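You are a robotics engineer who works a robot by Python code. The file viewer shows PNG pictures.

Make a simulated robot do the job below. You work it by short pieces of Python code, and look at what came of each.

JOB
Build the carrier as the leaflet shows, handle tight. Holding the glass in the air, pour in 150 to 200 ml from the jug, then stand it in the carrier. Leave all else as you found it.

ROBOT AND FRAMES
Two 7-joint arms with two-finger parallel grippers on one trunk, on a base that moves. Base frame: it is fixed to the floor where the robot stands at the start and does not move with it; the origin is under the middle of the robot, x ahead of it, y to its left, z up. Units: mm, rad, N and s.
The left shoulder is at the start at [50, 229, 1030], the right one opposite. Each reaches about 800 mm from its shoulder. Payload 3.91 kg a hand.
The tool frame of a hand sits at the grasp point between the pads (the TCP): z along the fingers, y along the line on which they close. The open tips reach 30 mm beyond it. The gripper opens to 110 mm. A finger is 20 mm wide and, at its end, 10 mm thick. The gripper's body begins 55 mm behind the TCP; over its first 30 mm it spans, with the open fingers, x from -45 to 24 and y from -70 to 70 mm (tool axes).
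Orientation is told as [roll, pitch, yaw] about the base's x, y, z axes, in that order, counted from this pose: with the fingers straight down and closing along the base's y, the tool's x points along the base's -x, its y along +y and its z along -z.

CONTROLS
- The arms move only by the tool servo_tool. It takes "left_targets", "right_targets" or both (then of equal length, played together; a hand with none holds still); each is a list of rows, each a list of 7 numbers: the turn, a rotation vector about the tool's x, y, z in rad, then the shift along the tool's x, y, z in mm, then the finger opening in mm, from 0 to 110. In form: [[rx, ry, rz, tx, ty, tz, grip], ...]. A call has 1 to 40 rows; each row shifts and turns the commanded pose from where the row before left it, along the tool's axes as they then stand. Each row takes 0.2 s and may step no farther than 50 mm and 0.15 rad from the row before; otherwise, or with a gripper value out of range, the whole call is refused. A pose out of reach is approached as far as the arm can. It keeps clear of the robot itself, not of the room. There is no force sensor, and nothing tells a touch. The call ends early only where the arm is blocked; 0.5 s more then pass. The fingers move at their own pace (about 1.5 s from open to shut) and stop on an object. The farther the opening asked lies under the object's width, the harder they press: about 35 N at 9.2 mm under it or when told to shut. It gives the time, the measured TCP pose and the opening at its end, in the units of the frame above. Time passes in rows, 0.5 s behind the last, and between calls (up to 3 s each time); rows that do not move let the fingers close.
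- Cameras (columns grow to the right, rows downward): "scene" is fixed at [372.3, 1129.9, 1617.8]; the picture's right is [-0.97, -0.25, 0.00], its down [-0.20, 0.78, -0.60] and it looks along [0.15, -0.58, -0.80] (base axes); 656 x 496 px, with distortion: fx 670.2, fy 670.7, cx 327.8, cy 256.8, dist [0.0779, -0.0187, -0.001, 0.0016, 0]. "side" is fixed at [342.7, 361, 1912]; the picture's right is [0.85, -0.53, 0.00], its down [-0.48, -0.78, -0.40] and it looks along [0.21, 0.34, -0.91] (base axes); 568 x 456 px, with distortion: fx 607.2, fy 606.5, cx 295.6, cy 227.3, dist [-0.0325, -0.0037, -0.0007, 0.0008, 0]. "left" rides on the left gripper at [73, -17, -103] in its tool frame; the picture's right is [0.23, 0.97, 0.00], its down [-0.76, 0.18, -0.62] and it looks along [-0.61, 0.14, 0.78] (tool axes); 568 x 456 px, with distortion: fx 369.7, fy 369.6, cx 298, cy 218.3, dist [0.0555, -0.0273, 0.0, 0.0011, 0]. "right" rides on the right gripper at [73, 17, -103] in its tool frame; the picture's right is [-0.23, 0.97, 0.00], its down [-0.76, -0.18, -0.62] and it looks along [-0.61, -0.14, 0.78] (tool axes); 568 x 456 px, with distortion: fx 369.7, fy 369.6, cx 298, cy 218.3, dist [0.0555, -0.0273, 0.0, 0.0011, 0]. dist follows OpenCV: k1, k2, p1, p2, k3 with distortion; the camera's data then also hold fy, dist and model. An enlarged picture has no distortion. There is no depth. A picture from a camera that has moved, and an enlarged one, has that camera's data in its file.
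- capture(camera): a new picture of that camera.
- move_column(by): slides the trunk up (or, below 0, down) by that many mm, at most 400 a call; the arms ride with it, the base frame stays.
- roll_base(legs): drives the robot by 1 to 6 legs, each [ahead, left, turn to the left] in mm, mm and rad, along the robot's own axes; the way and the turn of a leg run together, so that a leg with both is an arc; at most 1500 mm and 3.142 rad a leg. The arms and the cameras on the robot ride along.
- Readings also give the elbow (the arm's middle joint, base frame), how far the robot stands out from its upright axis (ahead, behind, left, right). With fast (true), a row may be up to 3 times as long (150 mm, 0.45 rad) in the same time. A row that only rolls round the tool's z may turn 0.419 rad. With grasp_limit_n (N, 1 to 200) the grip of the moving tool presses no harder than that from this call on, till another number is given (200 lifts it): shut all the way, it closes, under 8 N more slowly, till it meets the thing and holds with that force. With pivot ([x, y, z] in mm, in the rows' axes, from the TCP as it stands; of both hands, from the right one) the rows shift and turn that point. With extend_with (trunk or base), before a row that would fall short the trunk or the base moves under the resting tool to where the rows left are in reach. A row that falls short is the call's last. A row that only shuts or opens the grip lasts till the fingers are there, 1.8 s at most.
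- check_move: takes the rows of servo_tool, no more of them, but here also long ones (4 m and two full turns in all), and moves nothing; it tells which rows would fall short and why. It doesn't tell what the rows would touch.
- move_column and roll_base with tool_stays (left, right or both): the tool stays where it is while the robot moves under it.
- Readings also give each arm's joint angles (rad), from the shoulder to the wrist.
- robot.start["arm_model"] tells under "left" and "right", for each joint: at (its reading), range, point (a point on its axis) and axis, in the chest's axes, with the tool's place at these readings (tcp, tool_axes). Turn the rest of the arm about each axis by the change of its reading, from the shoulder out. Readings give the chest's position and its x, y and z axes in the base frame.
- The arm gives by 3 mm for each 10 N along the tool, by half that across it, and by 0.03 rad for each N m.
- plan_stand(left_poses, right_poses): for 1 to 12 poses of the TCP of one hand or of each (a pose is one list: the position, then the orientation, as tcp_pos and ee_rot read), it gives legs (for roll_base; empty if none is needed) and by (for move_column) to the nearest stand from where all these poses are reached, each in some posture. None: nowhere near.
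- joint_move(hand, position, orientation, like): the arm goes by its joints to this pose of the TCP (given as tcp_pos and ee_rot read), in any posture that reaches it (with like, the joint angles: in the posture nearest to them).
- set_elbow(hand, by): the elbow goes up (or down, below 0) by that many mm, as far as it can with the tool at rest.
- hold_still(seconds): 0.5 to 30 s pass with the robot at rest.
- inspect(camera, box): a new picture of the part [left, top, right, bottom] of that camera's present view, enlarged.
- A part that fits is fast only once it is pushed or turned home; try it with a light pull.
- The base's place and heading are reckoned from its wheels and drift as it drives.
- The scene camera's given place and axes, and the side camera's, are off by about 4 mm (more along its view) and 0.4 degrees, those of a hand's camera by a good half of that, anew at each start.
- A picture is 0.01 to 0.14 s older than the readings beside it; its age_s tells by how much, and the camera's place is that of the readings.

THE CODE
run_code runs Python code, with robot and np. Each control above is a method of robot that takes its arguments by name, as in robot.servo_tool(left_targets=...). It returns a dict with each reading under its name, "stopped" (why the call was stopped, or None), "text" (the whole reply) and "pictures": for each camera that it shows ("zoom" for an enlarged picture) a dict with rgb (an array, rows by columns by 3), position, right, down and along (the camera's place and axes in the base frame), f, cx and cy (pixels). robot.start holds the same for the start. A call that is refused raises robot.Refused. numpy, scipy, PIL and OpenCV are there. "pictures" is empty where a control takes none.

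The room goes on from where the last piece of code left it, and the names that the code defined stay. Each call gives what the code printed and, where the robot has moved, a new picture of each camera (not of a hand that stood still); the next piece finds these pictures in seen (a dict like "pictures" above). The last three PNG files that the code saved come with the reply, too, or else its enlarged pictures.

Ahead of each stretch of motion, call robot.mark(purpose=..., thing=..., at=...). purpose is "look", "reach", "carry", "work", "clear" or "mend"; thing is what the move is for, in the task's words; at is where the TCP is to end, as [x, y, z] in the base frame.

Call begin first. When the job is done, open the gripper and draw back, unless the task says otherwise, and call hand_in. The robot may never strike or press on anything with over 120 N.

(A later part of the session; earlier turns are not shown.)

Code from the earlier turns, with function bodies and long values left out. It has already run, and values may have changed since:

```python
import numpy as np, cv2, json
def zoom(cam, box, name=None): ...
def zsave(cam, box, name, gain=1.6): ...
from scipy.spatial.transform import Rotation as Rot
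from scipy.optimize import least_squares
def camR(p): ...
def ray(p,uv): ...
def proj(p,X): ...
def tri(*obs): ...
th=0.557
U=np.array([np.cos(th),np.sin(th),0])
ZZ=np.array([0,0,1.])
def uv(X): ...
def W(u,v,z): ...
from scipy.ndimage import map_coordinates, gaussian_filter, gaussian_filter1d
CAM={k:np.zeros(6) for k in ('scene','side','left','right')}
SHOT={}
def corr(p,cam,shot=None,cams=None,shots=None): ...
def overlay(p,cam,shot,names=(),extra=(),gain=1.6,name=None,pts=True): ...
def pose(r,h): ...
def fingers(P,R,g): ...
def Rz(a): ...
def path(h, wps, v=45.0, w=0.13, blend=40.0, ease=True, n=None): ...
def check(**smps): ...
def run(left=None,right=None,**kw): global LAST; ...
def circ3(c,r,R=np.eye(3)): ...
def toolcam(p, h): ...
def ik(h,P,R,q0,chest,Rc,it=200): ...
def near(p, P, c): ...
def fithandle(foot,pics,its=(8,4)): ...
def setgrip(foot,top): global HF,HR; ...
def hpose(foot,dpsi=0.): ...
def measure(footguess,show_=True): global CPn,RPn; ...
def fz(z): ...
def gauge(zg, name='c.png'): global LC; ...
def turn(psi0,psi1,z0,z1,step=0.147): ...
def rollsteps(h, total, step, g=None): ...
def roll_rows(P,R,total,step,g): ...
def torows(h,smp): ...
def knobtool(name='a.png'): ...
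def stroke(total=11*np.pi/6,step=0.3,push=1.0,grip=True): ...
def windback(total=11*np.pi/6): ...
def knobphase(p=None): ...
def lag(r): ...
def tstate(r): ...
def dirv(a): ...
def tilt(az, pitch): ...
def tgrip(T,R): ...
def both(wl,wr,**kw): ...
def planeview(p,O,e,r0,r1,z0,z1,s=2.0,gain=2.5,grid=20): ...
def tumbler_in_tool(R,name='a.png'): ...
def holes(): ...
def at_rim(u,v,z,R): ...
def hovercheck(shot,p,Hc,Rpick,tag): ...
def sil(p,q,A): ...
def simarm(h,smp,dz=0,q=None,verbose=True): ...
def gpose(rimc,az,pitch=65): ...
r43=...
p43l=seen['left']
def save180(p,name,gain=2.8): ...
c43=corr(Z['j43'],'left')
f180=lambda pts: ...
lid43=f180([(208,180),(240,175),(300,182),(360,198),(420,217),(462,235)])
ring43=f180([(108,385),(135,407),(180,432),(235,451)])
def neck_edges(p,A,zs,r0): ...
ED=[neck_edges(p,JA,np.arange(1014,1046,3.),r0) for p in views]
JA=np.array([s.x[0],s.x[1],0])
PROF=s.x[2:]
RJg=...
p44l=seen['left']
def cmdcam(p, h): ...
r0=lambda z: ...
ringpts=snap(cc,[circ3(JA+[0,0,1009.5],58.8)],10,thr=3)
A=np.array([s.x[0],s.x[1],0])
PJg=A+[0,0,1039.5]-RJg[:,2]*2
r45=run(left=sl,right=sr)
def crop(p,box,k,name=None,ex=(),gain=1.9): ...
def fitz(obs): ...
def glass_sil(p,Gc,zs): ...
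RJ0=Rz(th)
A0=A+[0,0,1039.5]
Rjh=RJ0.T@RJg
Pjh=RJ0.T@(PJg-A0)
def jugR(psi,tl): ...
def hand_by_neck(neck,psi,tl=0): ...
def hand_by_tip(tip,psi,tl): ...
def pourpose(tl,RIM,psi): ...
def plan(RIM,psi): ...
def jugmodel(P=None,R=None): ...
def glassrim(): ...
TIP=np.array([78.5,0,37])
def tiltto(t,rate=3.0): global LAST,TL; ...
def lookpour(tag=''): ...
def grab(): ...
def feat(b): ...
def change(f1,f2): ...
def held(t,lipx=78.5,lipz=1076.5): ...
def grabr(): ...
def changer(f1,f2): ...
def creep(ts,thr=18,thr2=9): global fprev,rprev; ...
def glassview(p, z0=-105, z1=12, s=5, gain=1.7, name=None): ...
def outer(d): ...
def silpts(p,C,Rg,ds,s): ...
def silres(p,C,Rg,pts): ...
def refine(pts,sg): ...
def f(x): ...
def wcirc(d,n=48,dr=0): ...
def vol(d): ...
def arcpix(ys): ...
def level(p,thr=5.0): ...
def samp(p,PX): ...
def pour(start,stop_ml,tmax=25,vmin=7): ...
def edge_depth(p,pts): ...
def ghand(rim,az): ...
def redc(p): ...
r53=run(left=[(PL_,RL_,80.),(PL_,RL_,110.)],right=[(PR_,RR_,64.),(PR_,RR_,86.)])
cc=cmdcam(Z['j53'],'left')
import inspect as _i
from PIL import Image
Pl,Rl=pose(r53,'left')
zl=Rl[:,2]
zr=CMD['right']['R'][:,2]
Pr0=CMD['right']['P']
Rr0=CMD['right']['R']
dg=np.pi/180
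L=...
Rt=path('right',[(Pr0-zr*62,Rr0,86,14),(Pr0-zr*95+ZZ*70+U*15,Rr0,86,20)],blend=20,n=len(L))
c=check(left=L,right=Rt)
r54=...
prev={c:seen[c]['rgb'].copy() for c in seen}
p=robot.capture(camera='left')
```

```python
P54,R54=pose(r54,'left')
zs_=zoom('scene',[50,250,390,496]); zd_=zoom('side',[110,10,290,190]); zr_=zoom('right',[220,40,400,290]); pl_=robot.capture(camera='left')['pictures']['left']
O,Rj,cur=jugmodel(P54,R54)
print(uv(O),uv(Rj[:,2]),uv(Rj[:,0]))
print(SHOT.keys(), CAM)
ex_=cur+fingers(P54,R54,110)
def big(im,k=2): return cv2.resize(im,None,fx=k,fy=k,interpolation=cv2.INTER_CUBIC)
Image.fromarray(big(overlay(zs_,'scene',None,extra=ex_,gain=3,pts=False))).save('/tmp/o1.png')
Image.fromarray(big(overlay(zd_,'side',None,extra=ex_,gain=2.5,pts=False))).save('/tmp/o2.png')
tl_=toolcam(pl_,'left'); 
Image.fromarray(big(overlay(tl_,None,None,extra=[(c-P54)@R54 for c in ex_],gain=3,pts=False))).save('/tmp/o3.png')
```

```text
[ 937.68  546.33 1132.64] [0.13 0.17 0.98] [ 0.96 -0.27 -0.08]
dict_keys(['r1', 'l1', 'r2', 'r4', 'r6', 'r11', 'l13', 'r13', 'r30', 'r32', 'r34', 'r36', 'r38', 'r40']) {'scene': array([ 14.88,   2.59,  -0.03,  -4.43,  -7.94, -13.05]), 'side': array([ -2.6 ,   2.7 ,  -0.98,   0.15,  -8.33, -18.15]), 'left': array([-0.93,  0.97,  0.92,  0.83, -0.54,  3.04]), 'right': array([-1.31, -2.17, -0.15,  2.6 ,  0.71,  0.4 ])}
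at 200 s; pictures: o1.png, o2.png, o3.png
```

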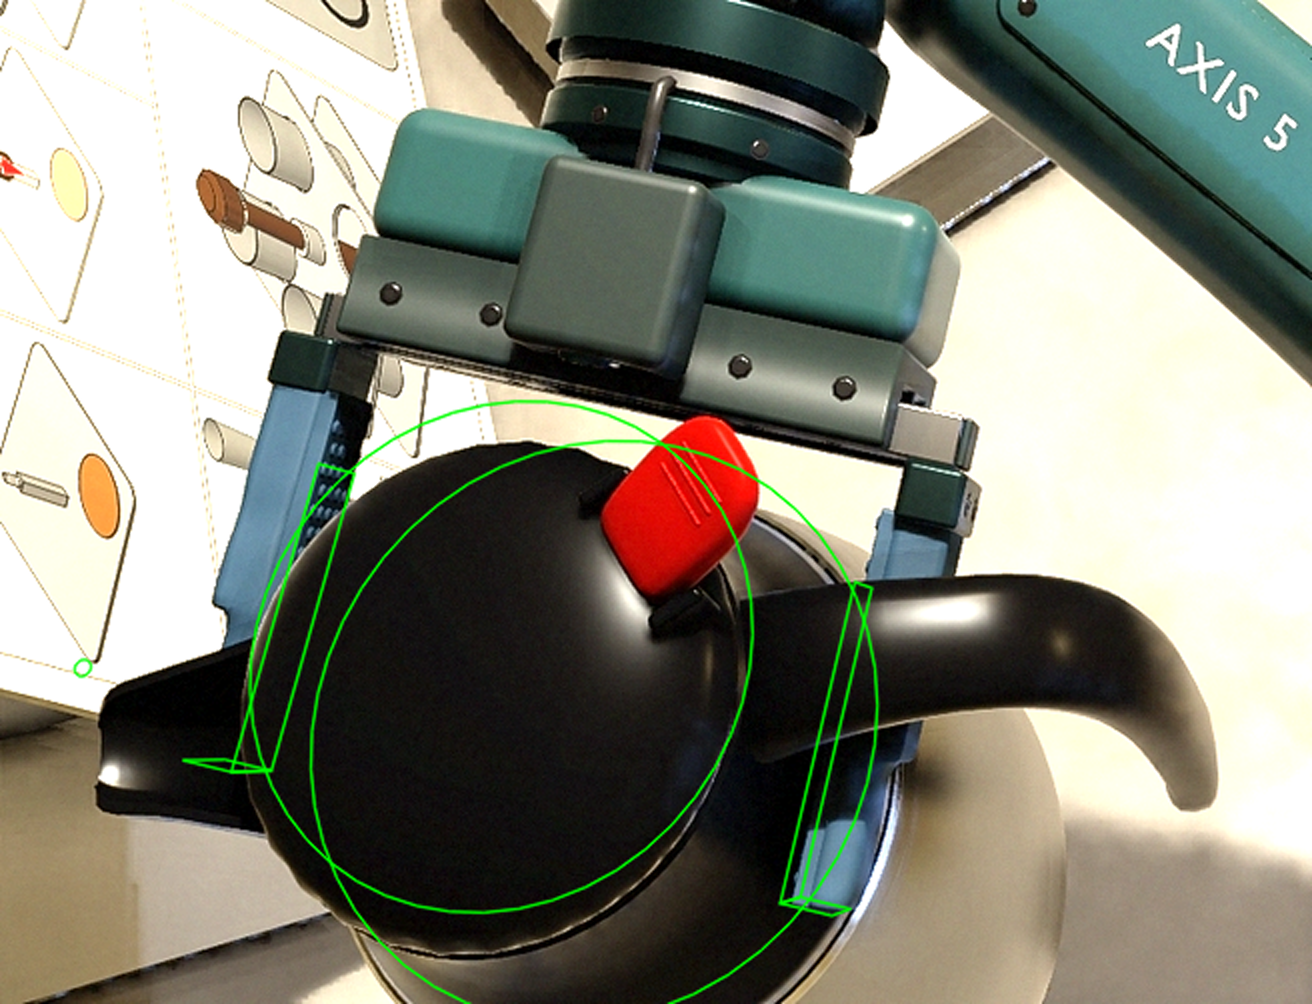

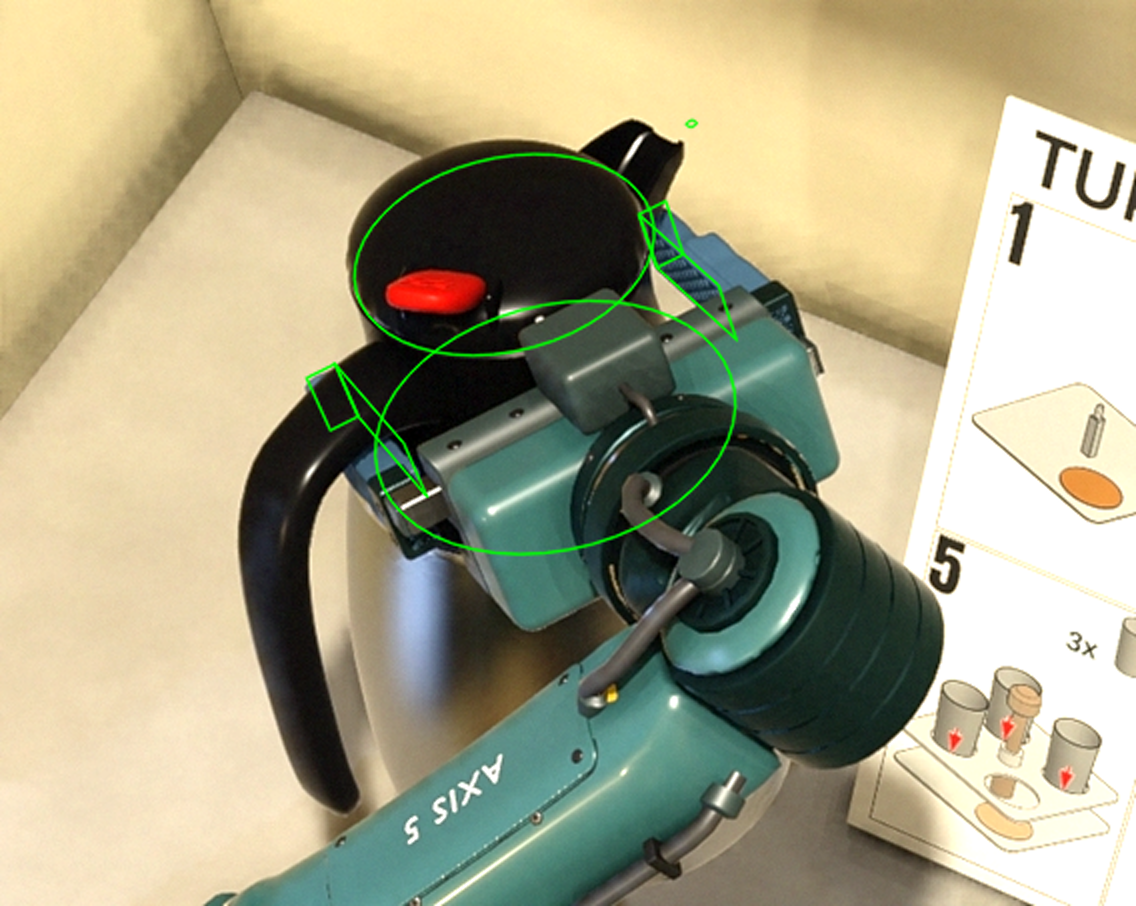

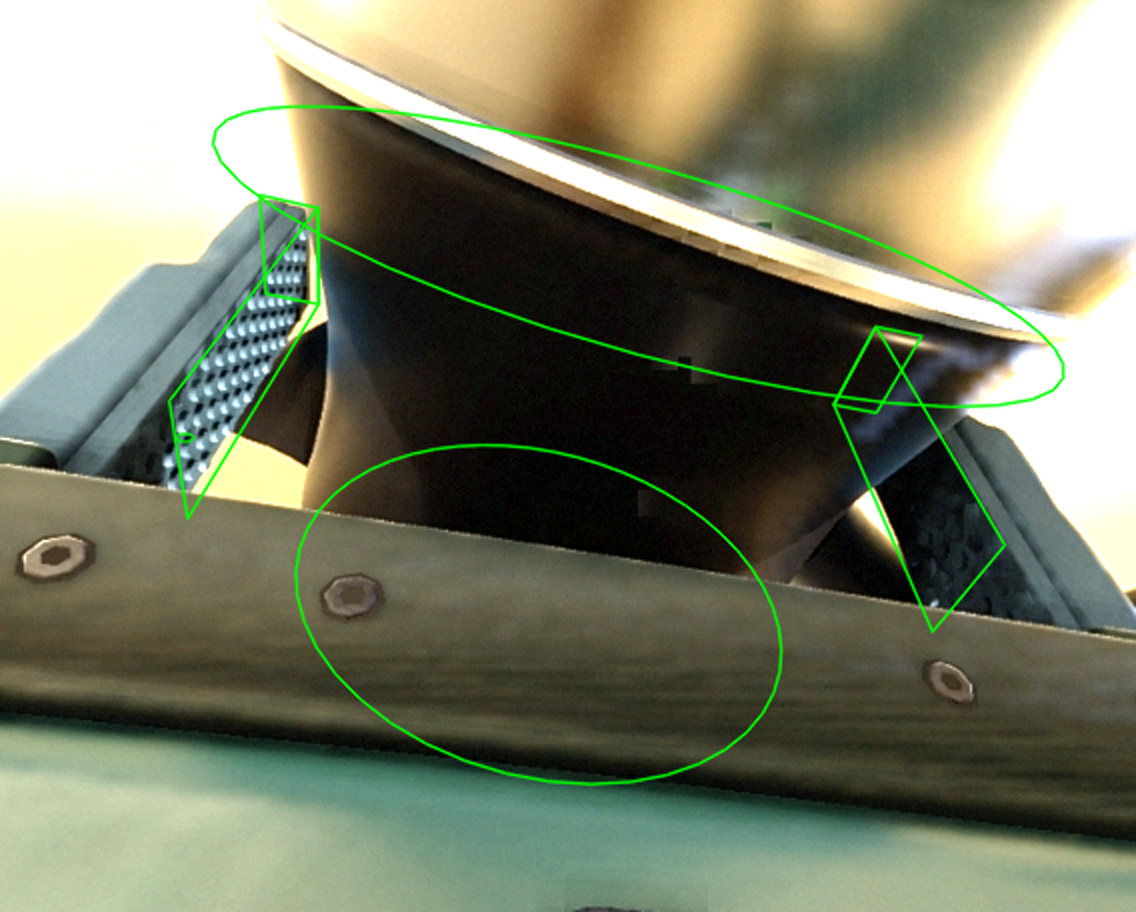

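```python
for n_ in ('r44','r45','r46','r47','r48','r50','r51','r52','r53','r54'):
    print(n_,list(globals()[n_].get('pictures',{}).keys()))
def ispic(x): return isinstance(x,dict) and 'rgb' in x
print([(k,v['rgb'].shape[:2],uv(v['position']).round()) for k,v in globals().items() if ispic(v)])
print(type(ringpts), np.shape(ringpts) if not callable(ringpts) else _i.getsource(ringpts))
print(lid43, ring43)
print(type(ED)); 
try: print(len(ED), ED[:2])
except Exception as e: print(e)
Image.fromarray(big(np.clip(255*(zr_['rgb']/255*2.2)**0.8,0,255).astype(np.uint8))[::-1,::-1]).save('/tmp/o1.png')
```

```text
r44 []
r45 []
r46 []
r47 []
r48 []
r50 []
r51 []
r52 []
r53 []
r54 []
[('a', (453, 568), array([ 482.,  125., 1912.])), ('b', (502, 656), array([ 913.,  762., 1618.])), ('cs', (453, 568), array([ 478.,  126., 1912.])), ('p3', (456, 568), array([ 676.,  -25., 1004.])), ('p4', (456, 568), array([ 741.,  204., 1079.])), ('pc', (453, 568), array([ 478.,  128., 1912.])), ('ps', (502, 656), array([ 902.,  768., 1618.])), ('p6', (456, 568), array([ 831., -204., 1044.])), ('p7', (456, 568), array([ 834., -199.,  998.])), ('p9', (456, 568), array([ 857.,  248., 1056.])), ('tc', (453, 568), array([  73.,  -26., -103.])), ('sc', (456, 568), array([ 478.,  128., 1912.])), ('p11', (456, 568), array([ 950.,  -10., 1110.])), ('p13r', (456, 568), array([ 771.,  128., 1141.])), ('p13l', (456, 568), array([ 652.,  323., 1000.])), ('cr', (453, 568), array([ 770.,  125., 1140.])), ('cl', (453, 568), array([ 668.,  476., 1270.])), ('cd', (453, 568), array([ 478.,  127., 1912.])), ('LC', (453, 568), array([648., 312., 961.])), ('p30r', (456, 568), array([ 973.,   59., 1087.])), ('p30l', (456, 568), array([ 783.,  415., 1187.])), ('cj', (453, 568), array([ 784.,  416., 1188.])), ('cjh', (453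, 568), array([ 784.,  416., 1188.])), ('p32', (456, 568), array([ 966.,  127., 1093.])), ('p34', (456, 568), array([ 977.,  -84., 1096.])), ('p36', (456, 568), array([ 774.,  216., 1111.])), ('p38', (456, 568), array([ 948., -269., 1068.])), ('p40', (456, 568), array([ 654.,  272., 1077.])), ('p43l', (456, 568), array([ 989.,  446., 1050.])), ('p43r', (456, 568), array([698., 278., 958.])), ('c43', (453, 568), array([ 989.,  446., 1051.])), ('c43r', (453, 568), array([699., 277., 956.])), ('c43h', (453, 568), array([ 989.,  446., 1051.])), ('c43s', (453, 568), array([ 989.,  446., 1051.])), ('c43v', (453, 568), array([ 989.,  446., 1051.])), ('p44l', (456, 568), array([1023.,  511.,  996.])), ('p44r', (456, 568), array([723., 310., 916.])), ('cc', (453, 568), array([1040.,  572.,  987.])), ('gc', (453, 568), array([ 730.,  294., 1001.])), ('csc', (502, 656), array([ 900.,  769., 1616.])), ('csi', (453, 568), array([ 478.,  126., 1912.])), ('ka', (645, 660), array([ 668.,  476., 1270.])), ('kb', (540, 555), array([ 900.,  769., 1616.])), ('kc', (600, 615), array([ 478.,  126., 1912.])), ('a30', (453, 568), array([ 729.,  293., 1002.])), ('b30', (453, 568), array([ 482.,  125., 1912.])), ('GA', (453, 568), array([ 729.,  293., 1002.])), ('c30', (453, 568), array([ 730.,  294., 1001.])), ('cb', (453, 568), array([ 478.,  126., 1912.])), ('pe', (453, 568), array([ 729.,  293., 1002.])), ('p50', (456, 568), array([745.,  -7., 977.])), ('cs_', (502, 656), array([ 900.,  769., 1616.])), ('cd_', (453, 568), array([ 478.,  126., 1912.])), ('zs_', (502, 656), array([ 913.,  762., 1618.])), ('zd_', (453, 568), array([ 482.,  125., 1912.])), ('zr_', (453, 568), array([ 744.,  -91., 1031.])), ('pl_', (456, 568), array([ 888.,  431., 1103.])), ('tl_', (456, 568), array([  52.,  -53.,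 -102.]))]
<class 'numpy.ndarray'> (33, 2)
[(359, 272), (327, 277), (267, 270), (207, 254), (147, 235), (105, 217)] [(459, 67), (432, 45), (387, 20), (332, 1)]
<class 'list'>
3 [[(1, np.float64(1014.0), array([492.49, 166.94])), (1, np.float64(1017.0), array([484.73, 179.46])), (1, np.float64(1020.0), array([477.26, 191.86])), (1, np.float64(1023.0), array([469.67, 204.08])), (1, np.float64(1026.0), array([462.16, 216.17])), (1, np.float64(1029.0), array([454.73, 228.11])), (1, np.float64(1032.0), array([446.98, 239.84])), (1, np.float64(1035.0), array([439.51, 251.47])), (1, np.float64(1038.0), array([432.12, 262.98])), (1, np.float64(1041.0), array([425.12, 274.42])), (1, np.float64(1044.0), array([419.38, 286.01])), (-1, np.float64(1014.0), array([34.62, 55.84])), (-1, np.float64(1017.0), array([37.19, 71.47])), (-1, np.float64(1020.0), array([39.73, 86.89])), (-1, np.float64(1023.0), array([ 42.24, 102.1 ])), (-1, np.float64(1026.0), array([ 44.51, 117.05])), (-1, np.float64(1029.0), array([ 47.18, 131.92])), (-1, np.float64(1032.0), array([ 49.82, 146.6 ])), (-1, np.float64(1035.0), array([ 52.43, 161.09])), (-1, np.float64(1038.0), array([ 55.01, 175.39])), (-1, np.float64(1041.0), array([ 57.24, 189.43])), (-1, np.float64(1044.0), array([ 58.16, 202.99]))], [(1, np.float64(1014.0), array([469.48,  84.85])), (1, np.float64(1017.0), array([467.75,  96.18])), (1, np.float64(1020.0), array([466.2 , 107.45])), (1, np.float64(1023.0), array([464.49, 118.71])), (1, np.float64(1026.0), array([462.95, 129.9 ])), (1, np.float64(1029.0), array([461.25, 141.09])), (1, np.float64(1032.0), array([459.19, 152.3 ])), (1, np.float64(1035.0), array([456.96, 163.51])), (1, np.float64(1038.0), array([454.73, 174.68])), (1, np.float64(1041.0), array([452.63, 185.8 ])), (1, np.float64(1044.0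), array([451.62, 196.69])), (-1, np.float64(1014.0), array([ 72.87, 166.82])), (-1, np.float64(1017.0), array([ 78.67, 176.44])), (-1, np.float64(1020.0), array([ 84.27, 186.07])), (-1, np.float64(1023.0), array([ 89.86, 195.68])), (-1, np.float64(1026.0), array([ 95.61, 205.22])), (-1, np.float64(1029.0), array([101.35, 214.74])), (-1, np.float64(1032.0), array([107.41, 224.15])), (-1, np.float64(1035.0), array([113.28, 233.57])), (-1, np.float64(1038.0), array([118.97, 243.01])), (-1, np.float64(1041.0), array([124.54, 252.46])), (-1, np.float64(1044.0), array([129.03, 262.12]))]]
at 200 s; pictures: o1.png
```

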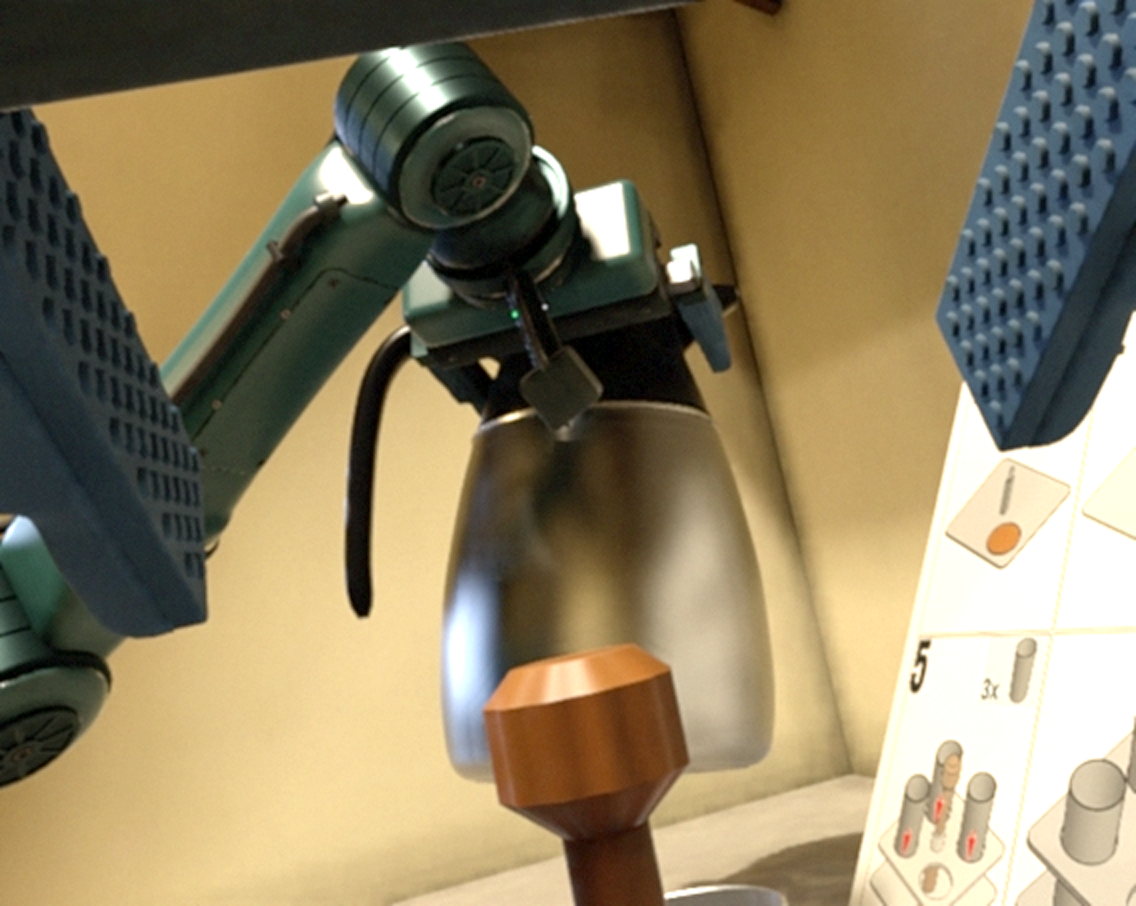

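```python
def ringline(p):
    # dark border between the steel ring and the black neck, in the hand camera
    g=gaussian_filter(np.sqrt(p['rgb'].astype(float).mean(2)),0.8); return g
im53=np.array(Image.open('/tmp/now_left.png'))
def ringpts_(rgb,x0,x1,guess):
    g=gaussian_filter(np.sqrt(rgb.astype(float).mean(2)),0.7); out=[]
    for x in range(x0,x1,10):
        y=np.interp(x,*zip(*guess)); ys=np.arange(y-8,y+8,0.1); pr=map_coordinates(g,[ys,np.full(len(ys),x)],order=1); d=gaussian_filter1d(pr,6,order=1); out.append((x,ys[np.argmin(d)]))
    return np.array(out)
rp54=ringpts_(pl_['rgb'],150,540,[(135,18),(175,45),(250,82),(350,122),(450,155),(540,172)])
rp53=ringpts_(im53,105,545,[(90,62),(130,90),(200,122),(300,157),(400,184),(500,199),(555,196)])
A_=pl_['rgb'].copy();B_=im53.copy()
for im_,pp in ((A_,rp54),(B_,rp53),(B_,)*0 or (B_,rp53)):
    for q in pp: cv2.circle(im_,(int(q[0]),int(round(q[1]))),1,(0,255,0),-1)
g_=lambda x:np.clip(255*(x/255*2.5)**0.7,0,255).astype(np.uint8)
Image.fromarray(np.hstack([g_(B_),g_(A_)])).save('/tmp/o1.png')
Image.fromarray(np.hstack([g_(p43l['rgb']),g_(p44l['rgb'])])[::-1,::-1]).save('/tmp/o2.png')
Image.fromarray(np.hstack([g_(cc['rgb']),g_(c43['rgb'])])[::-1,::-1]).save('/tmp/o3.png')
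print(ringpts[:5])
```

```text
[[70.6  21.05]
 [63.71 25.2 ]
 [67.03 19.35]
 [75.28 23.18]
 [85.79 28.03]]
at 200 s; pictures: o1.png, o2.png, o3.png
```

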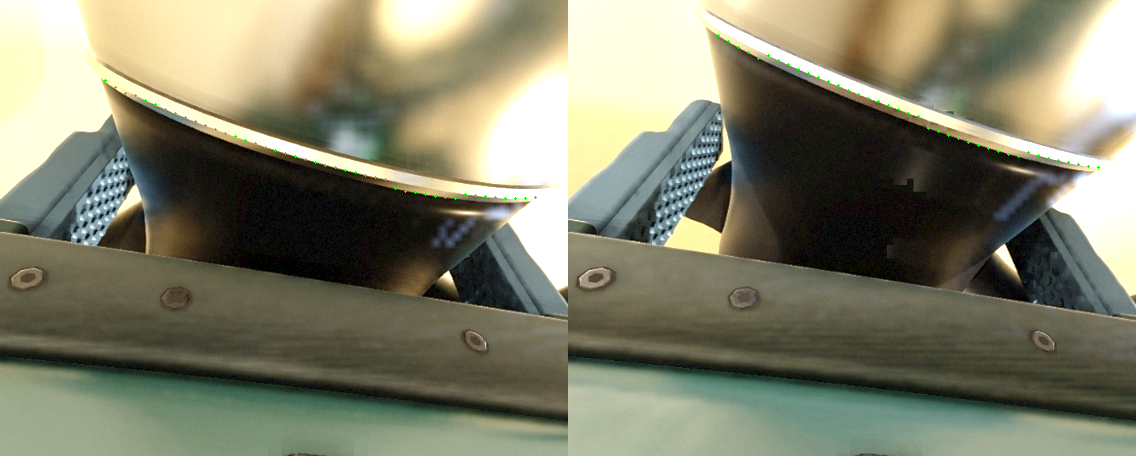

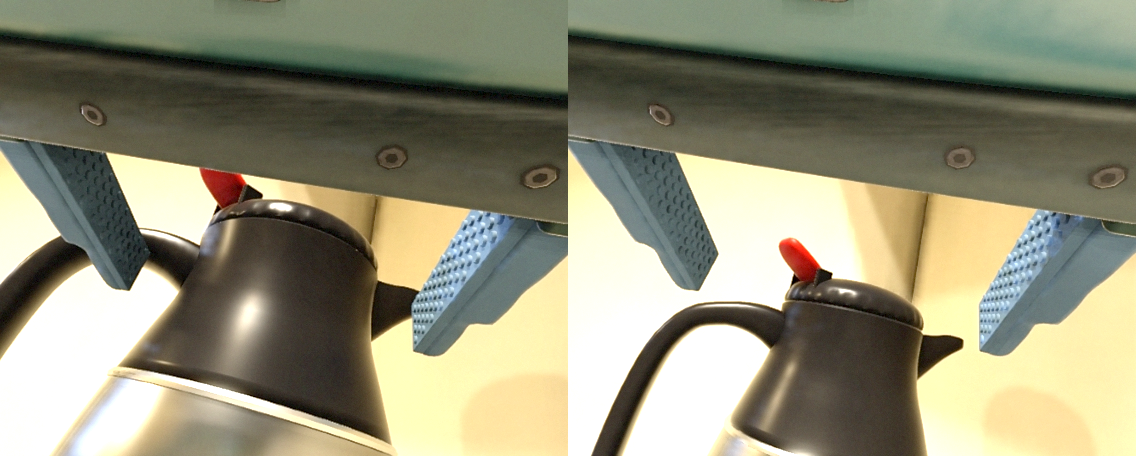

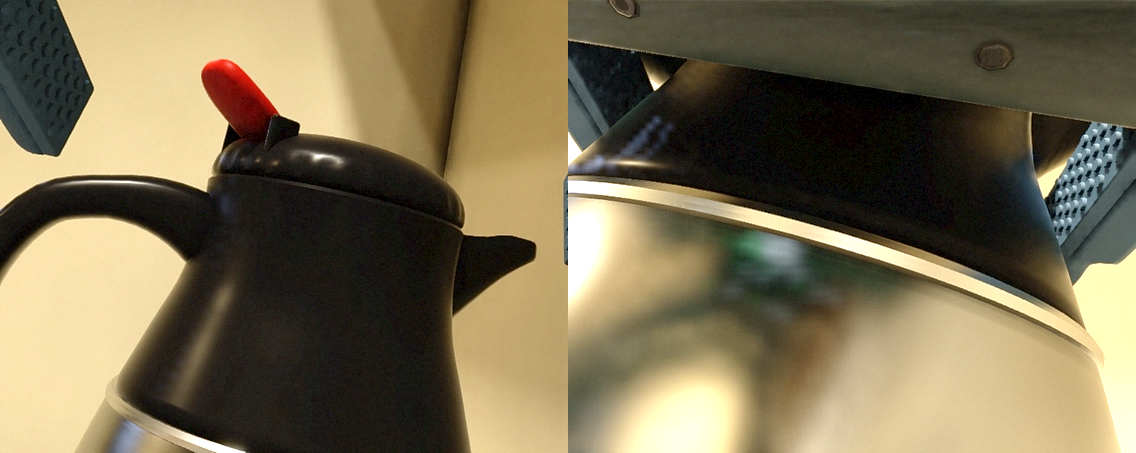

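```python
csn=corr(zs_,'scene'); cdn=corr(zd_,'side'); crn=corr(zr_,'right')
# hand camera placed by tool pose
def handcam(p,P,R):
    t=toolcam(p,'left'); q=dict(t); q['position']=P+R@t['position']; q['right'],q['down'],q['along']=camR(t)@R.T; return q
cl54=handcam(pl_,P54,R54)
def dcirc(cam,pts,c,r,Rj):
    a=np.linspace(0,2*np.pi,720); X=c+np.c_[r*np.cos(a),r*np.sin(a),0*a]@Rj.T; q=proj(cam,X); D=np.linalg.norm(c-cam['position'])
    out=[]
    for p_ in pts:
        j=np.argmin(np.linalg.norm(q-p_,axis=1)); t=q[(j+1)%720]-q[j-1]; t/=np.linalg.norm(t)+1e-9; e=p_-q[j]
        out.append((e[0]*t[1]-e[1]*t[0])*np.linalg.norm(X[j]-cam['position'])/cam['f'])
    return np.array(out)
h2=lambda L_:(np.array(L_,float)+0.5)/2-0.5
lid_sc=h2([(400,945),(480,953),(560,935),(640,890),(700,815),(735,730),(247,740),(268,845),(320,910)])
ring_sc=h2([(889,790),(880,850),(855,918),(802,1000),(770,518),(838,580),(358,935),(398,1000)])
tip_sc=h2([(100,752)])[0]; tip_sd=h2([(662,133)])[0]
flip=lambda L_:h2([(1135-x,905-y) for x,y in L_])
ring_r=flip([(480,428),(505,413),(610,402),(660,404),(705,413)])
print('tip',[ (uv(t[0]),t[1]) for t in [tri((csn,tip_sc),(cdn,tip_sd))]])
ht=tri((csn,h2([(1190,806)])[0]),(cdn,h2([(345,810)])[0]),(crn,flip([(360,615)])[0])); print('handle end',uv(ht[0]),ht[1])
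def jres(x):
    c=W(*x[:3]); Rj=Rot.from_rotvec(x[3:6]).as_matrix()@Rz(th)
    r=[dcirc(cl54,rp54,c+Rj@[0,0,-30],59,Rj)*0.7,dcirc(csn,lid_sc,c+Rj@[0,0,38.5],46.3,Rj)*0.7,dcirc(csn,ring_sc,c+Rj@[0,0,-31],59,Rj)*0.7,dcirc(crn,ring_r,c+Rj@[0,0,-31],59,Rj)*.5]
    T=c+Rj@TIP
    for cam,q in ((csn,tip_sc),(cdn,tip_sd)): r.append((proj(cam,T)[0]-q)*np.linalg.norm(T-cam['position'])/cam['f']*0.5)
    return np.concatenate(r)
s=least_squares(jres,[940,552,1125,0,0,0],loss='soft_l1'); x=s.x; print(x,np.round(s.fun,1))
OJ=W(*x[:3]); RJn=Rot.from_rotvec(x[3:6]).as_matrix()@Rz(th)
print('axis',uv(RJn[:,2]),'spout dir',uv(RJn[:,0]),'psi',np.degrees(np.arctan2(uv(RJn[:,0])[1],uv(RJn[:,0])[0])))
print('TCP in jug',RJn.T@(P54-OJ),'\ntool axes in jug\n',RJn.T@R54,'\njug in tool',R54.T@(OJ-P54))
for sg in (1,-1):
    print('finger',sg)
    for zt in (-20,-10,0,10,20,30):
        print('  z',zt,'top in',(RJn.T@(P54+R54@[-10,sg*55,zt]-OJ)).round(1),'bot in',(RJn.T@(P54+R54@[10,sg*55,zt]-OJ)).round(1))
cur=[circ3(OJ+RJn@[0,0,z],r,RJn) for z,r in ((38.5,46.3),(-31,59))]+[circ3(OJ+RJn@TIP,1.5,RJn)]+fingers(P54,R54,110)
Image.fromarray(np.hstack([overlay(csn,None,None,extra=cur,gain=3,pts=False)[:453],overlay(cdn,None,None,extra=cur,gain=2.5,pts=False)])).save('/tmp/o1.png')
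Image.fromarray(np.hstack([overlay(cl54,None,None,extra=cur,gain=3,pts=False)[:453],overlay(crn,None,None,extra=cur,gain=2.5,pts=False)])).save('/tmp/o2.png')
```

```text
tip [(array([1018.45,  543.38, 1151.28]), [0.32, 0.32])]
handle end [ 808.83  564.8  1029.12] [4.24, 4.32, 3.75]
[ 937.98  558.48 1131.63   -0.06    0.14   -0.21] [-4.7 -2.  -0.8 -1.  -1.3  0.3  0.4  0.3  0.3  0.2  0.1  0.1  0.1 -0.  -0.  -0.  -0.  -0.   0.1  0.1  0.2 -2.5 -2.3 -2.3 -2.1 -1.9 -1.7 -1.5 -1.3 -1.  -0.7
 -0.1 -0.3 -0.5 -0.8 -1.1 -1.5 -2.1 -3.  -3.  -3.5 -3.6 -3.4 -1.9 -0.4 -0.7 -2.  -3.   1.1  1.1  1.   0.4 -6.1 -3.6  3.2  4.3 -0.9  0.9  1.2  0.6 -0.4 -1.2
 -2.1  1.  -1.9]
axis [ 0.14 -0.04  0.99] spout dir [ 0.97 -0.2  -0.15] psi -11.885575054277123
TCP in jug [  1.36 -13.7    2.07] 
tool axes in jug
 [[ 0.02 -0.94  0.34]
 [-0.36  0.31  0.88]
 [-0.93 -0.14 -0.34]] 
jug in tool [-3.08  5.82 12.27]
finger 1
  z -20 top in [-57.3 -10.6  10.4] bot in [-57.  -17.9  -8.2]
  z -10 top in [-53.9  -1.8   7.1] bot in [-53.6  -9.1 -11.6]
  z 0 top in [-50.5   7.    3.7] bot in [-50.2  -0.3 -14.9]
  z 10 top in [-47.2  15.8   0.3] bot in [-46.8   8.5 -18.3]
  z 20 top in [-43.8  24.6  -3. ] bot in [-43.4  17.3 -21.7]
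  z 30 top in [-40.4  33.3  -6.4] bot in [-40.   26.1 -25. ]
finger -1
  z -20 top in [ 46.1 -44.7  25.8] bot in [ 46.5 -52.    7.2]
  z -10 top in [ 49.5 -35.9  22.4] bot in [ 49.9 -43.2   3.8]
  z 0 top in [ 52.9 -27.1  19.1] bot in [ 53.3 -34.4   0.4]
  z 10 top in [ 56.3 -18.3  15.7] bot in [ 56.7 -25.6  -2.9]
  z 20 top in [59.7 -9.5 12.3] bot in [ 60.1 -16.8  -6.3]
  z 30 top in [63.1 -0.8  9. ] bot in [63.5 -8.  -9.6]
at 200 s; pictures: o1.png, o2.png
```

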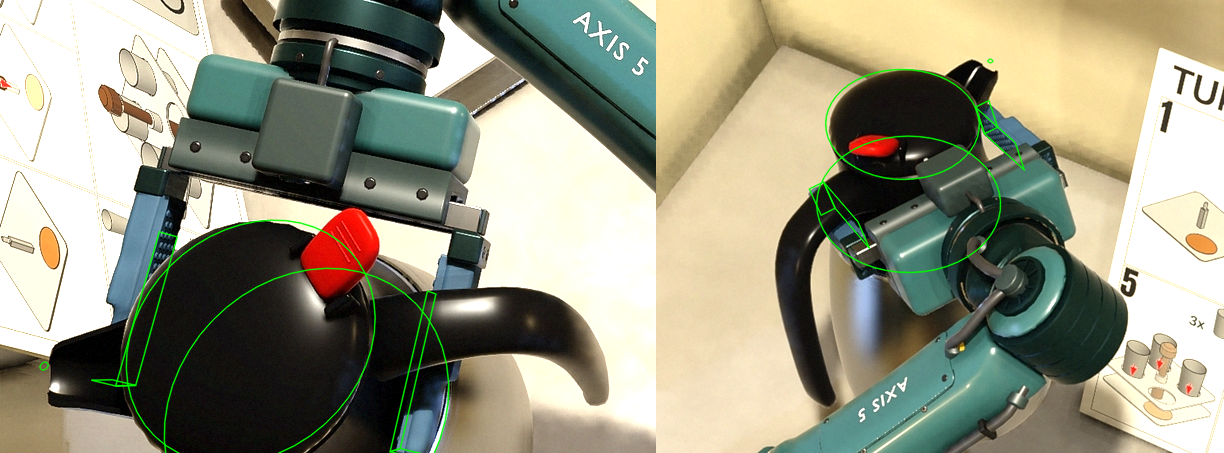

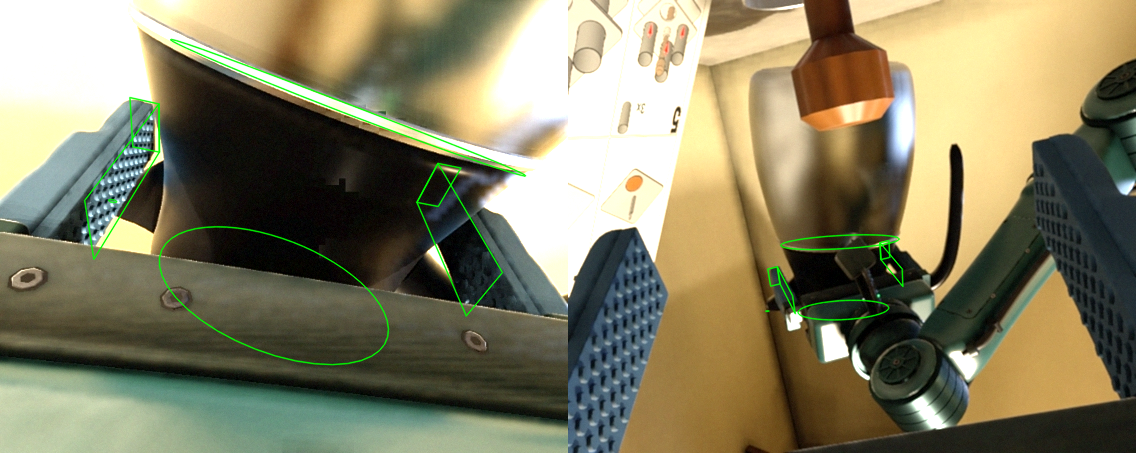

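```python
def lowest_edge(rgb,x0,x1,guess,step=12):
    g=gaussian_filter(np.sqrt(rgb.astype(float).mean(2)),0.7); out=[]
    for x in range(x0,x1,step):
        y=np.interp(x,*zip(*guess)); ys=np.arange(y-5,y+9,0.1); pr=map_coordinates(g,[ys,np.full(len(ys),x)],order=1); d=gaussian_filter1d(pr,6,order=1)
        k=[j for j in range(1,len(d)-1) if d[j]<d[j-1] and d[j]<=d[j+1] and d[j]<0.3*d.min()]
        if k: out.append((x,ys[k[-1]]))
    return np.array(out)
def side_edge(rgb,ys,guess,sgn):
    g=gaussian_filter(np.sqrt(rgb.astype(float).mean(2)),0.7); out=[]
    for y in ys:
        x=np.interp(y,*zip(*guess)); xs=np.arange(x-6,x+6,0.1); pr=map_coordinates(g,[np.full(len(xs),y),xs],order=1); d=sgn*gaussian_filter1d(pr,6,order=1); out.append((xs[np.argmax(d)],y))
    return np.array(out)
rp54=lowest_edge(pl_['rgb'],150,525,[(140,30),(175,50),(250,87),(350,125),(450,156),(530,170)])
rp53=lowest_edge(im53,112,530,[(105,80),(130,93),(200,124),(300,160),(400,188),(500,201),(555,196)])
e54=np.vstack([side_edge(pl_['rgb'],range(36,100,9),[(30,139),(100,154)],-1),side_edge(pl_['rgb'],range(178,205,6),[(175,526),(208,483)],1)])
e53=np.vstack([side_edge(im53,range(88,112,6),[(82,103),(115,113)],-1),side_edge(im53,range(207,222,5),[(203,530),(224,500)],1)])
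rn=lambda z:51.7-0.335*(z+9.5)
def cone_res(cam,pts,c,Rj):
    out=[]
    for q in pts:
        o,d=ray(cam,q); o=Rj.T@(o-c); d=Rj.T@d; t=np.linspace(60,200,500); X=o+t[:,None]*d
        out.append(np.min(np.hypot(X[:,0],X[:,1])-rn(X[:,2])))
    return np.array(out)
def ring_res(cam,pts,c,Rj,zr=-30.):
    # near intersection with the cone: height error
    out=[]
    for q in pts:
        o,d=ray(cam,q); o=Rj.T@(o-c); d=Rj.T@d
        a=np.linspace(0,2*np.pi,1440); C_=np.c_[rn(zr)*np.cos(a),rn(zr)*np.sin(a),np.full(len(a),zr)]
        C_=C_[(C_[:,:2]@o[:2])>rn(zr)**2*0.9]; E_=C_-o; Dd=E_-np.outer(E_@d,d); j=np.argmin(np.linalg.norm(Dd,axis=1)); out.append(np.linalg.norm(Dd[j])*np.sign(Dd[j][2]))
    return np.array(out)
# calibrate on the r45 zoom (jug upright at A0)
P45,R45=pose(r45,'left'); c45=handcam(cc,P45,R45)
ccf=cc['rgb']
rp45=lowest_edge(ccf,70,560,[(567-1103+568,452-330),(567-1040+568,452-294),(567-900+568,452-240),(567-750+568,452-198),(567-650+568,452-182),(567-570+568,452-175)])
print('r45 ring',ring_res(c45,rp45,A0,Rz(th)).round(1))
P53,R53=pose(r53,'left'); c53=handcam(pl_,P53,R53)
print('r53 ring',ring_res(c53,rp53,A0,Rz(th)).round(1),'cone',cone_res(c53,e53,A0,Rz(th)).round(1))
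f53=least_squares(lambda x:np.r_[ring_res(c53,rp53,A0+W(*x[:3]),Rot.from_rotvec([x[3],x[4],0]).as_matrix()),cone_res(c53,e53,A0+W(*x[:3]),Rot.from_rotvec([x[3],x[4],0]).as_matrix()),x[3:]*10],np.zeros(5),diff_step=None,x_scale=[1,1,1,.01,.01],loss='soft_l1',f_scale=0.3,jac='3-point')
print('r53 fit',f53.x,np.abs(f53.fun).mean())
# undersides from c43
P43,R43=pose(r43,'left'); k43=handcam(c43,P43,R43)
def onjug(q):
    o,d=ray(k43,(567-q[0],452-q[1])); o=Rz(th).T@(o-A0); d=Rz(th).T@d; t=-o[1]/d[1]; return (o+t*d)[[0,2]].round(1)
print('handle under',[onjug(q) for q in [(186,260),(165,240),(140,225),(110,217),(80,217),(50,228),(20,255)]])
print('spout under',[onjug(q) for q in [(455,314),(475,295),(500,276),(530,260),(535,245)]])
print('neck',[onjug(q) for q in [(210,192),(186,262),(150,320),(118,377),(462,235),(453,315),(460,390)]])
A_=pl_['rgb'].copy();B_=im53.copy();C_=ccf.copy()
for im_,pp in ((A_,np.vstack([rp54,e54])),(B_,np.vstack([rp53,e53])),(C_,rp45)):
    for q in pp: cv2.circle(im_,(int(round(q[0])),int(round(q[1]))),1,(0,255,0),-1)
Image.fromarray(np.hstack([g_(C_),g_(B_)[:453],g_(A_)[:453]])).save('/tmp/o1.png')
```

```text
r45 ring [-0.3  0.2  0.4  0.8  1.   1.1  1.2  1.3  1.3  1.3  1.4  1.4  1.5  1.5  1.6  1.6  1.6  1.6  1.6  1.6  1.7  1.7  1.6  1.3  1.6  1.6  1.6  1.6  1.5  1.5  1.5
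  1.4  1.4  1.3  1.3  1.2  1.1  1.   0.9  0.6  0.4]
r53 ring [-1.3 -1.1 -1.  -0.9 -0.9 -0.8 -0.8 -0.8 -0.8 -0.8 -0.8 -0.8 -0.8 -0.8 -0.8  0.3  0.3  0.3  0.2  0.2  0.2  0.2 -1.  -1.1 -1.1 -1.2 -1.2 -1.3 -1.4 -1.4 -1.6
 -1.8 -2.  -2.3 -2.9] cone [1.8 1.8 1.9 1.9 4.  4.  4. ]
r53 fit [-1.76 -5.89  1.09  0.03  0.02] 0.22066043822847578
handle under [array([-46. ,   7.2]), array([-54.5,  12. ]), array([-63.9,  14.9]), array([-74.1,  15.2]), array([-83.5,  13.1]), array([-91.5,   7.6]), array([-97.8,  -2.4])]
spout under [array([52.9,  9.4]), array([59.6, 17.4]), array([68.5, 26. ]), array([80. , 34.4]), array([81.4, 40.3])]
neck [array([-43.9,  30.9]), array([-45.8,   6.6]), array([-52.4, -13.4]), array([-57.4, -31.7]), array([51.3, 37.3]), array([52.1,  8.9]), array([ 58.7, -15.1])]
at 200 s; pictures: o1.png
```

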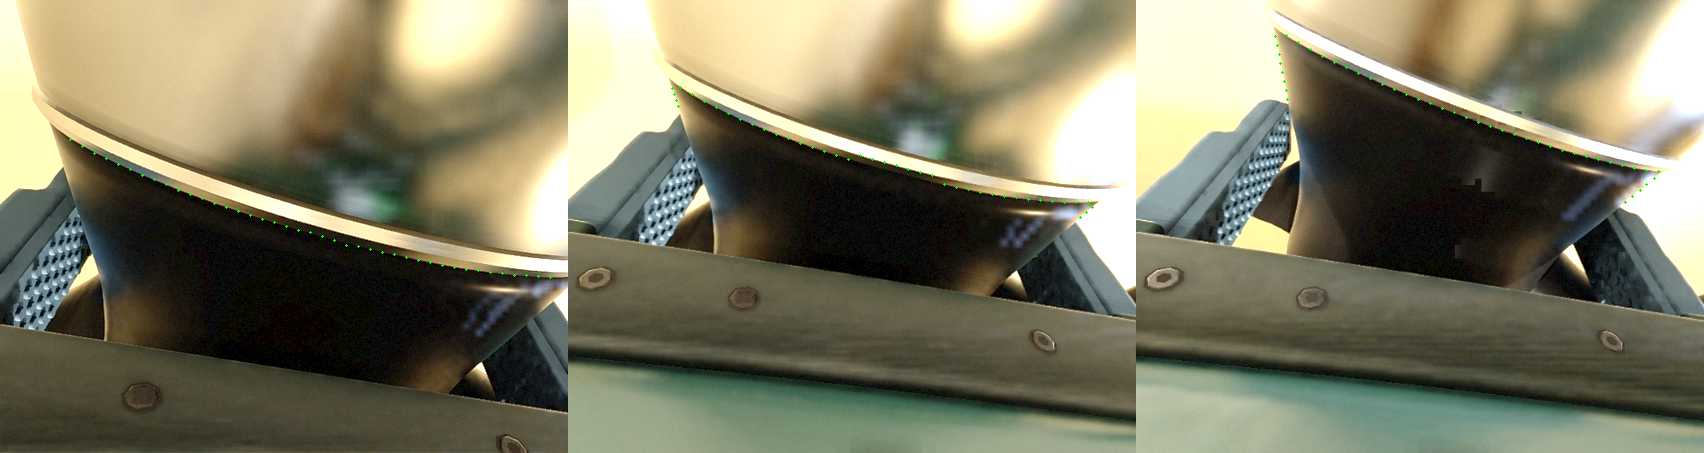

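```python
def shifted(cam,d):
    q=dict(cam); q['position']=np.array(cam['position'])+camR(cam)[:2].T@d; return q
def jres2(x):
    c=W(*x[:3]); Rj=Rot.from_rotvec(W(*x[3:6])/100).as_matrix()@Rz(th)
    a,b,d=shifted(csn,x[6:8]),shifted(cdn,x[8:10]),shifted(crn,x[10:12])
    r=[ring_res(cl54,rp54,c,Rj,-31.3)*2,cone_res(cl54,e54,c,Rj)*2,dcirc(a,lid_sc,c+Rj@[0,0,37],x[12],Rj),dcirc(a,ring_sc,c+Rj@[0,0,-32],x[13],Rj),dcirc(d,ring_r,c+Rj@[0,0,-32],x[13],Rj)*.5]
    T=c+Rj@[78.5,0,38.5]
    for cam,q in ((a,tip_sc),(b,tip_sd)): r.append((proj(cam,T)[0]-q)*np.linalg.norm(T-cam['position'])/cam['f']*0.7)
    H=c+Rj@[x[14],0,x[15]]
    for cam,q in ((a,h2([(1190,800)])[0]),(b,h2([(345,803)])[0]),(d,flip([(360,610)])[0])): r.append((proj(cam,H)[0]-q)*np.linalg.norm(H-cam['position'])/cam['f']*0.5)
    # body axis in the right camera: bottom corners
    bl,br=flip([(447,740),(772,740)]); r.append(np.array([cone0(d,bl,c,Rj)-cone0(d,br,c,Rj)])*0.7)
    r.append(x[6:10]/1.5); r.append(x[10:12]/5); r.append([(x[12]-46.5)/1.5,(x[13]-60)/1.5])
    return np.concatenate(r)
def cone0(cam,q,c,Rj):
    o,d=ray(cam,q); n=np.cross(d,Rj[:,2]); n/=np.linalg.norm(n); return abs((o-c)@n)
s=least_squares(jres2,[940,556,1127,0,12,-20,0,0,0,0,0,0,46.5,60,-112,-115],loss='soft_l1',diff_step=None,jac='3-point'); x=s.x; print(x,np.round(s.fun,1))
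OJ=W(*x[:3]); RJn=Rot.from_rotvec(W(*x[3:6])/100).as_matrix()@Rz(th)
print('axis',uv(RJn[:,2]),'psi',np.degrees(np.arctan2(uv(RJn[:,0])[1],uv(RJn[:,0])[0])))
print('TCP in jug',RJn.T@(P54-OJ),'\ntool axes in jug\n',RJn.T@R54,'\njug in tool',R54.T@(OJ-P54))
for sg in (1,-1):
    print('finger',sg)
    for zt in (-20,-10,0,10,20,30):
        b_=RJn.T@(P54+R54@[10,sg*55,zt]-OJ)
        print('  z',zt,'top in',(RJn.T@(P54+R54@[-10,sg*55,zt]-OJ)).round(1),'bot in',b_.round(1),'cone gap',round(np.hypot(*b_[:2])-rn(b_[2]),1))
cur=[circ3(OJ+RJn@[0,0,z],r,RJn) for z,r in ((37,x[12]),(-32,x[13]),(-188.5,70))]+[circ3(OJ+RJn@[78.5,0,38.5],1.5,RJn)]+fingers(P54,R54,110)
Image.fromarray(np.hstack([overlay(shifted(csn,x[6:8]),None,None,extra=cur,gain=3,pts=False)[:453],overlay(shifted(cdn,x[8:10]),None,None,extra=cur,gain=2.5,pts=False)])).save('/tmp/o1.png')
Image.fromarray(np.hstack([overlay(cl54,None,None,extra=cur,gain=3,pts=False)[:453],overlay(shifted(crn,x[10:12]),None,None,extra=cur,gain=2.5,pts=False)])).save('/tmp/o2.png')
za=zoom('left',[60,90,200,260]); zb=zoom('left',[400,170,568,320]); zc=zoom('side',[190,25,240,70])
hh=min(z_['rgb'].shape[0] for z_ in (za,zb,zc))
Image.fromarray(np.hstack([g_(z_['rgb'][:hh]) for z_ in (za,zb,zc)])).save('/tmp/o3.png')
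```

```text
[ 939.85  552.28 1126.52  -11.15   17.43  -18.12   -1.48   -0.5     0.63   -1.87   -3.05    1.41   47.33   60.14 -112.16 -113.23] [ 0.1  0.1 -0.1 -0.1 -0.1  0.1 -0.  -0.1 -0.1 -0.1 -0.1 -0.3 -0.2 -0.2 -0.1 -0.1 -0.2  0.2 -0.2 -0.2 -0.2 -0.  -0.1 -0.1  0.2  0.2  0.2  0.2  0.3  0.3  0.4
  0.3  0.1  0.1  0.1  0.   0.   0.1  0.   0.  -0.  -0.2  0.2  0.1  0.1  0.4  0.4  0.2 -0.3  0.5  0.9 -0.4 -1.3 -1.1  1.   0.  -1.  -2.7 -0.8 -0.   1.   0.6
 -0.5  0.4 -0.3 -0.3 -0.1 -2.3 -0.3  2.8 -0.6 -0.3 -2.9 -1.6 -0.3 -0.4 -0.6 -0.  -1.  -0.3  0.4 -1.2 -0.6  0.3  0.6  0.1]
axis [0.18 0.09 0.98] psi -11.01679923647591
TCP in jug [-2.68 -8.78  5.46] 
tool axes in jug
 [[ 0.03 -0.93  0.36]
 [-0.23  0.34  0.91]
 [-0.97 -0.11 -0.21]] 
jug in tool [ 3.31  1.08 10.09]
finger 1
  z -20 top in [-61.4  -5.8  13.5] bot in [-60.9 -10.5  -5.9] cone gap 11.3
  z -10 top in [-57.9   3.3  11.4] bot in [-57.4  -1.4  -8. ] cone gap 6.2
  z 0 top in [-54.3  12.4   9.3] bot in [-53.8   7.7 -10.1] cone gap 2.4
  z 10 top in [-50.7  21.5   7.2] bot in [-50.2  16.8 -12.2] cone gap 0.3
  z 20 top in [-47.1  30.6   5.1] bot in [-46.6  25.9 -14.3] cone gap 0.0
  z 30 top in [-43.6  39.7   3. ] bot in [-43.1  35.  -16.4] cone gap 1.5
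finger -1
  z -20 top in [ 41.3 -43.4  25.3] bot in [ 41.8 -48.1   5.8] cone gap 17.2
  z -10 top in [ 44.9 -34.3  23.2] bot in [ 45.4 -39.    3.7] cone gap 12.6
  z 0 top in [ 48.4 -25.2  21. ] bot in [ 48.9 -29.9   1.6] cone gap 9.4
  z 10 top in [ 52.  -16.1  18.9] bot in [ 52.5 -20.8  -0.5] cone gap 7.8
  z 20 top in [55.6 -7.  16.8] bot in [ 56.1 -11.7  -2.6] cone gap 7.9
  z 30 top in [59.1  2.1 14.7] bot in [59.6 -2.6 -4.7] cone gap 9.6
at 200 s; pictures: o1.png, o2.png, o3.png
```

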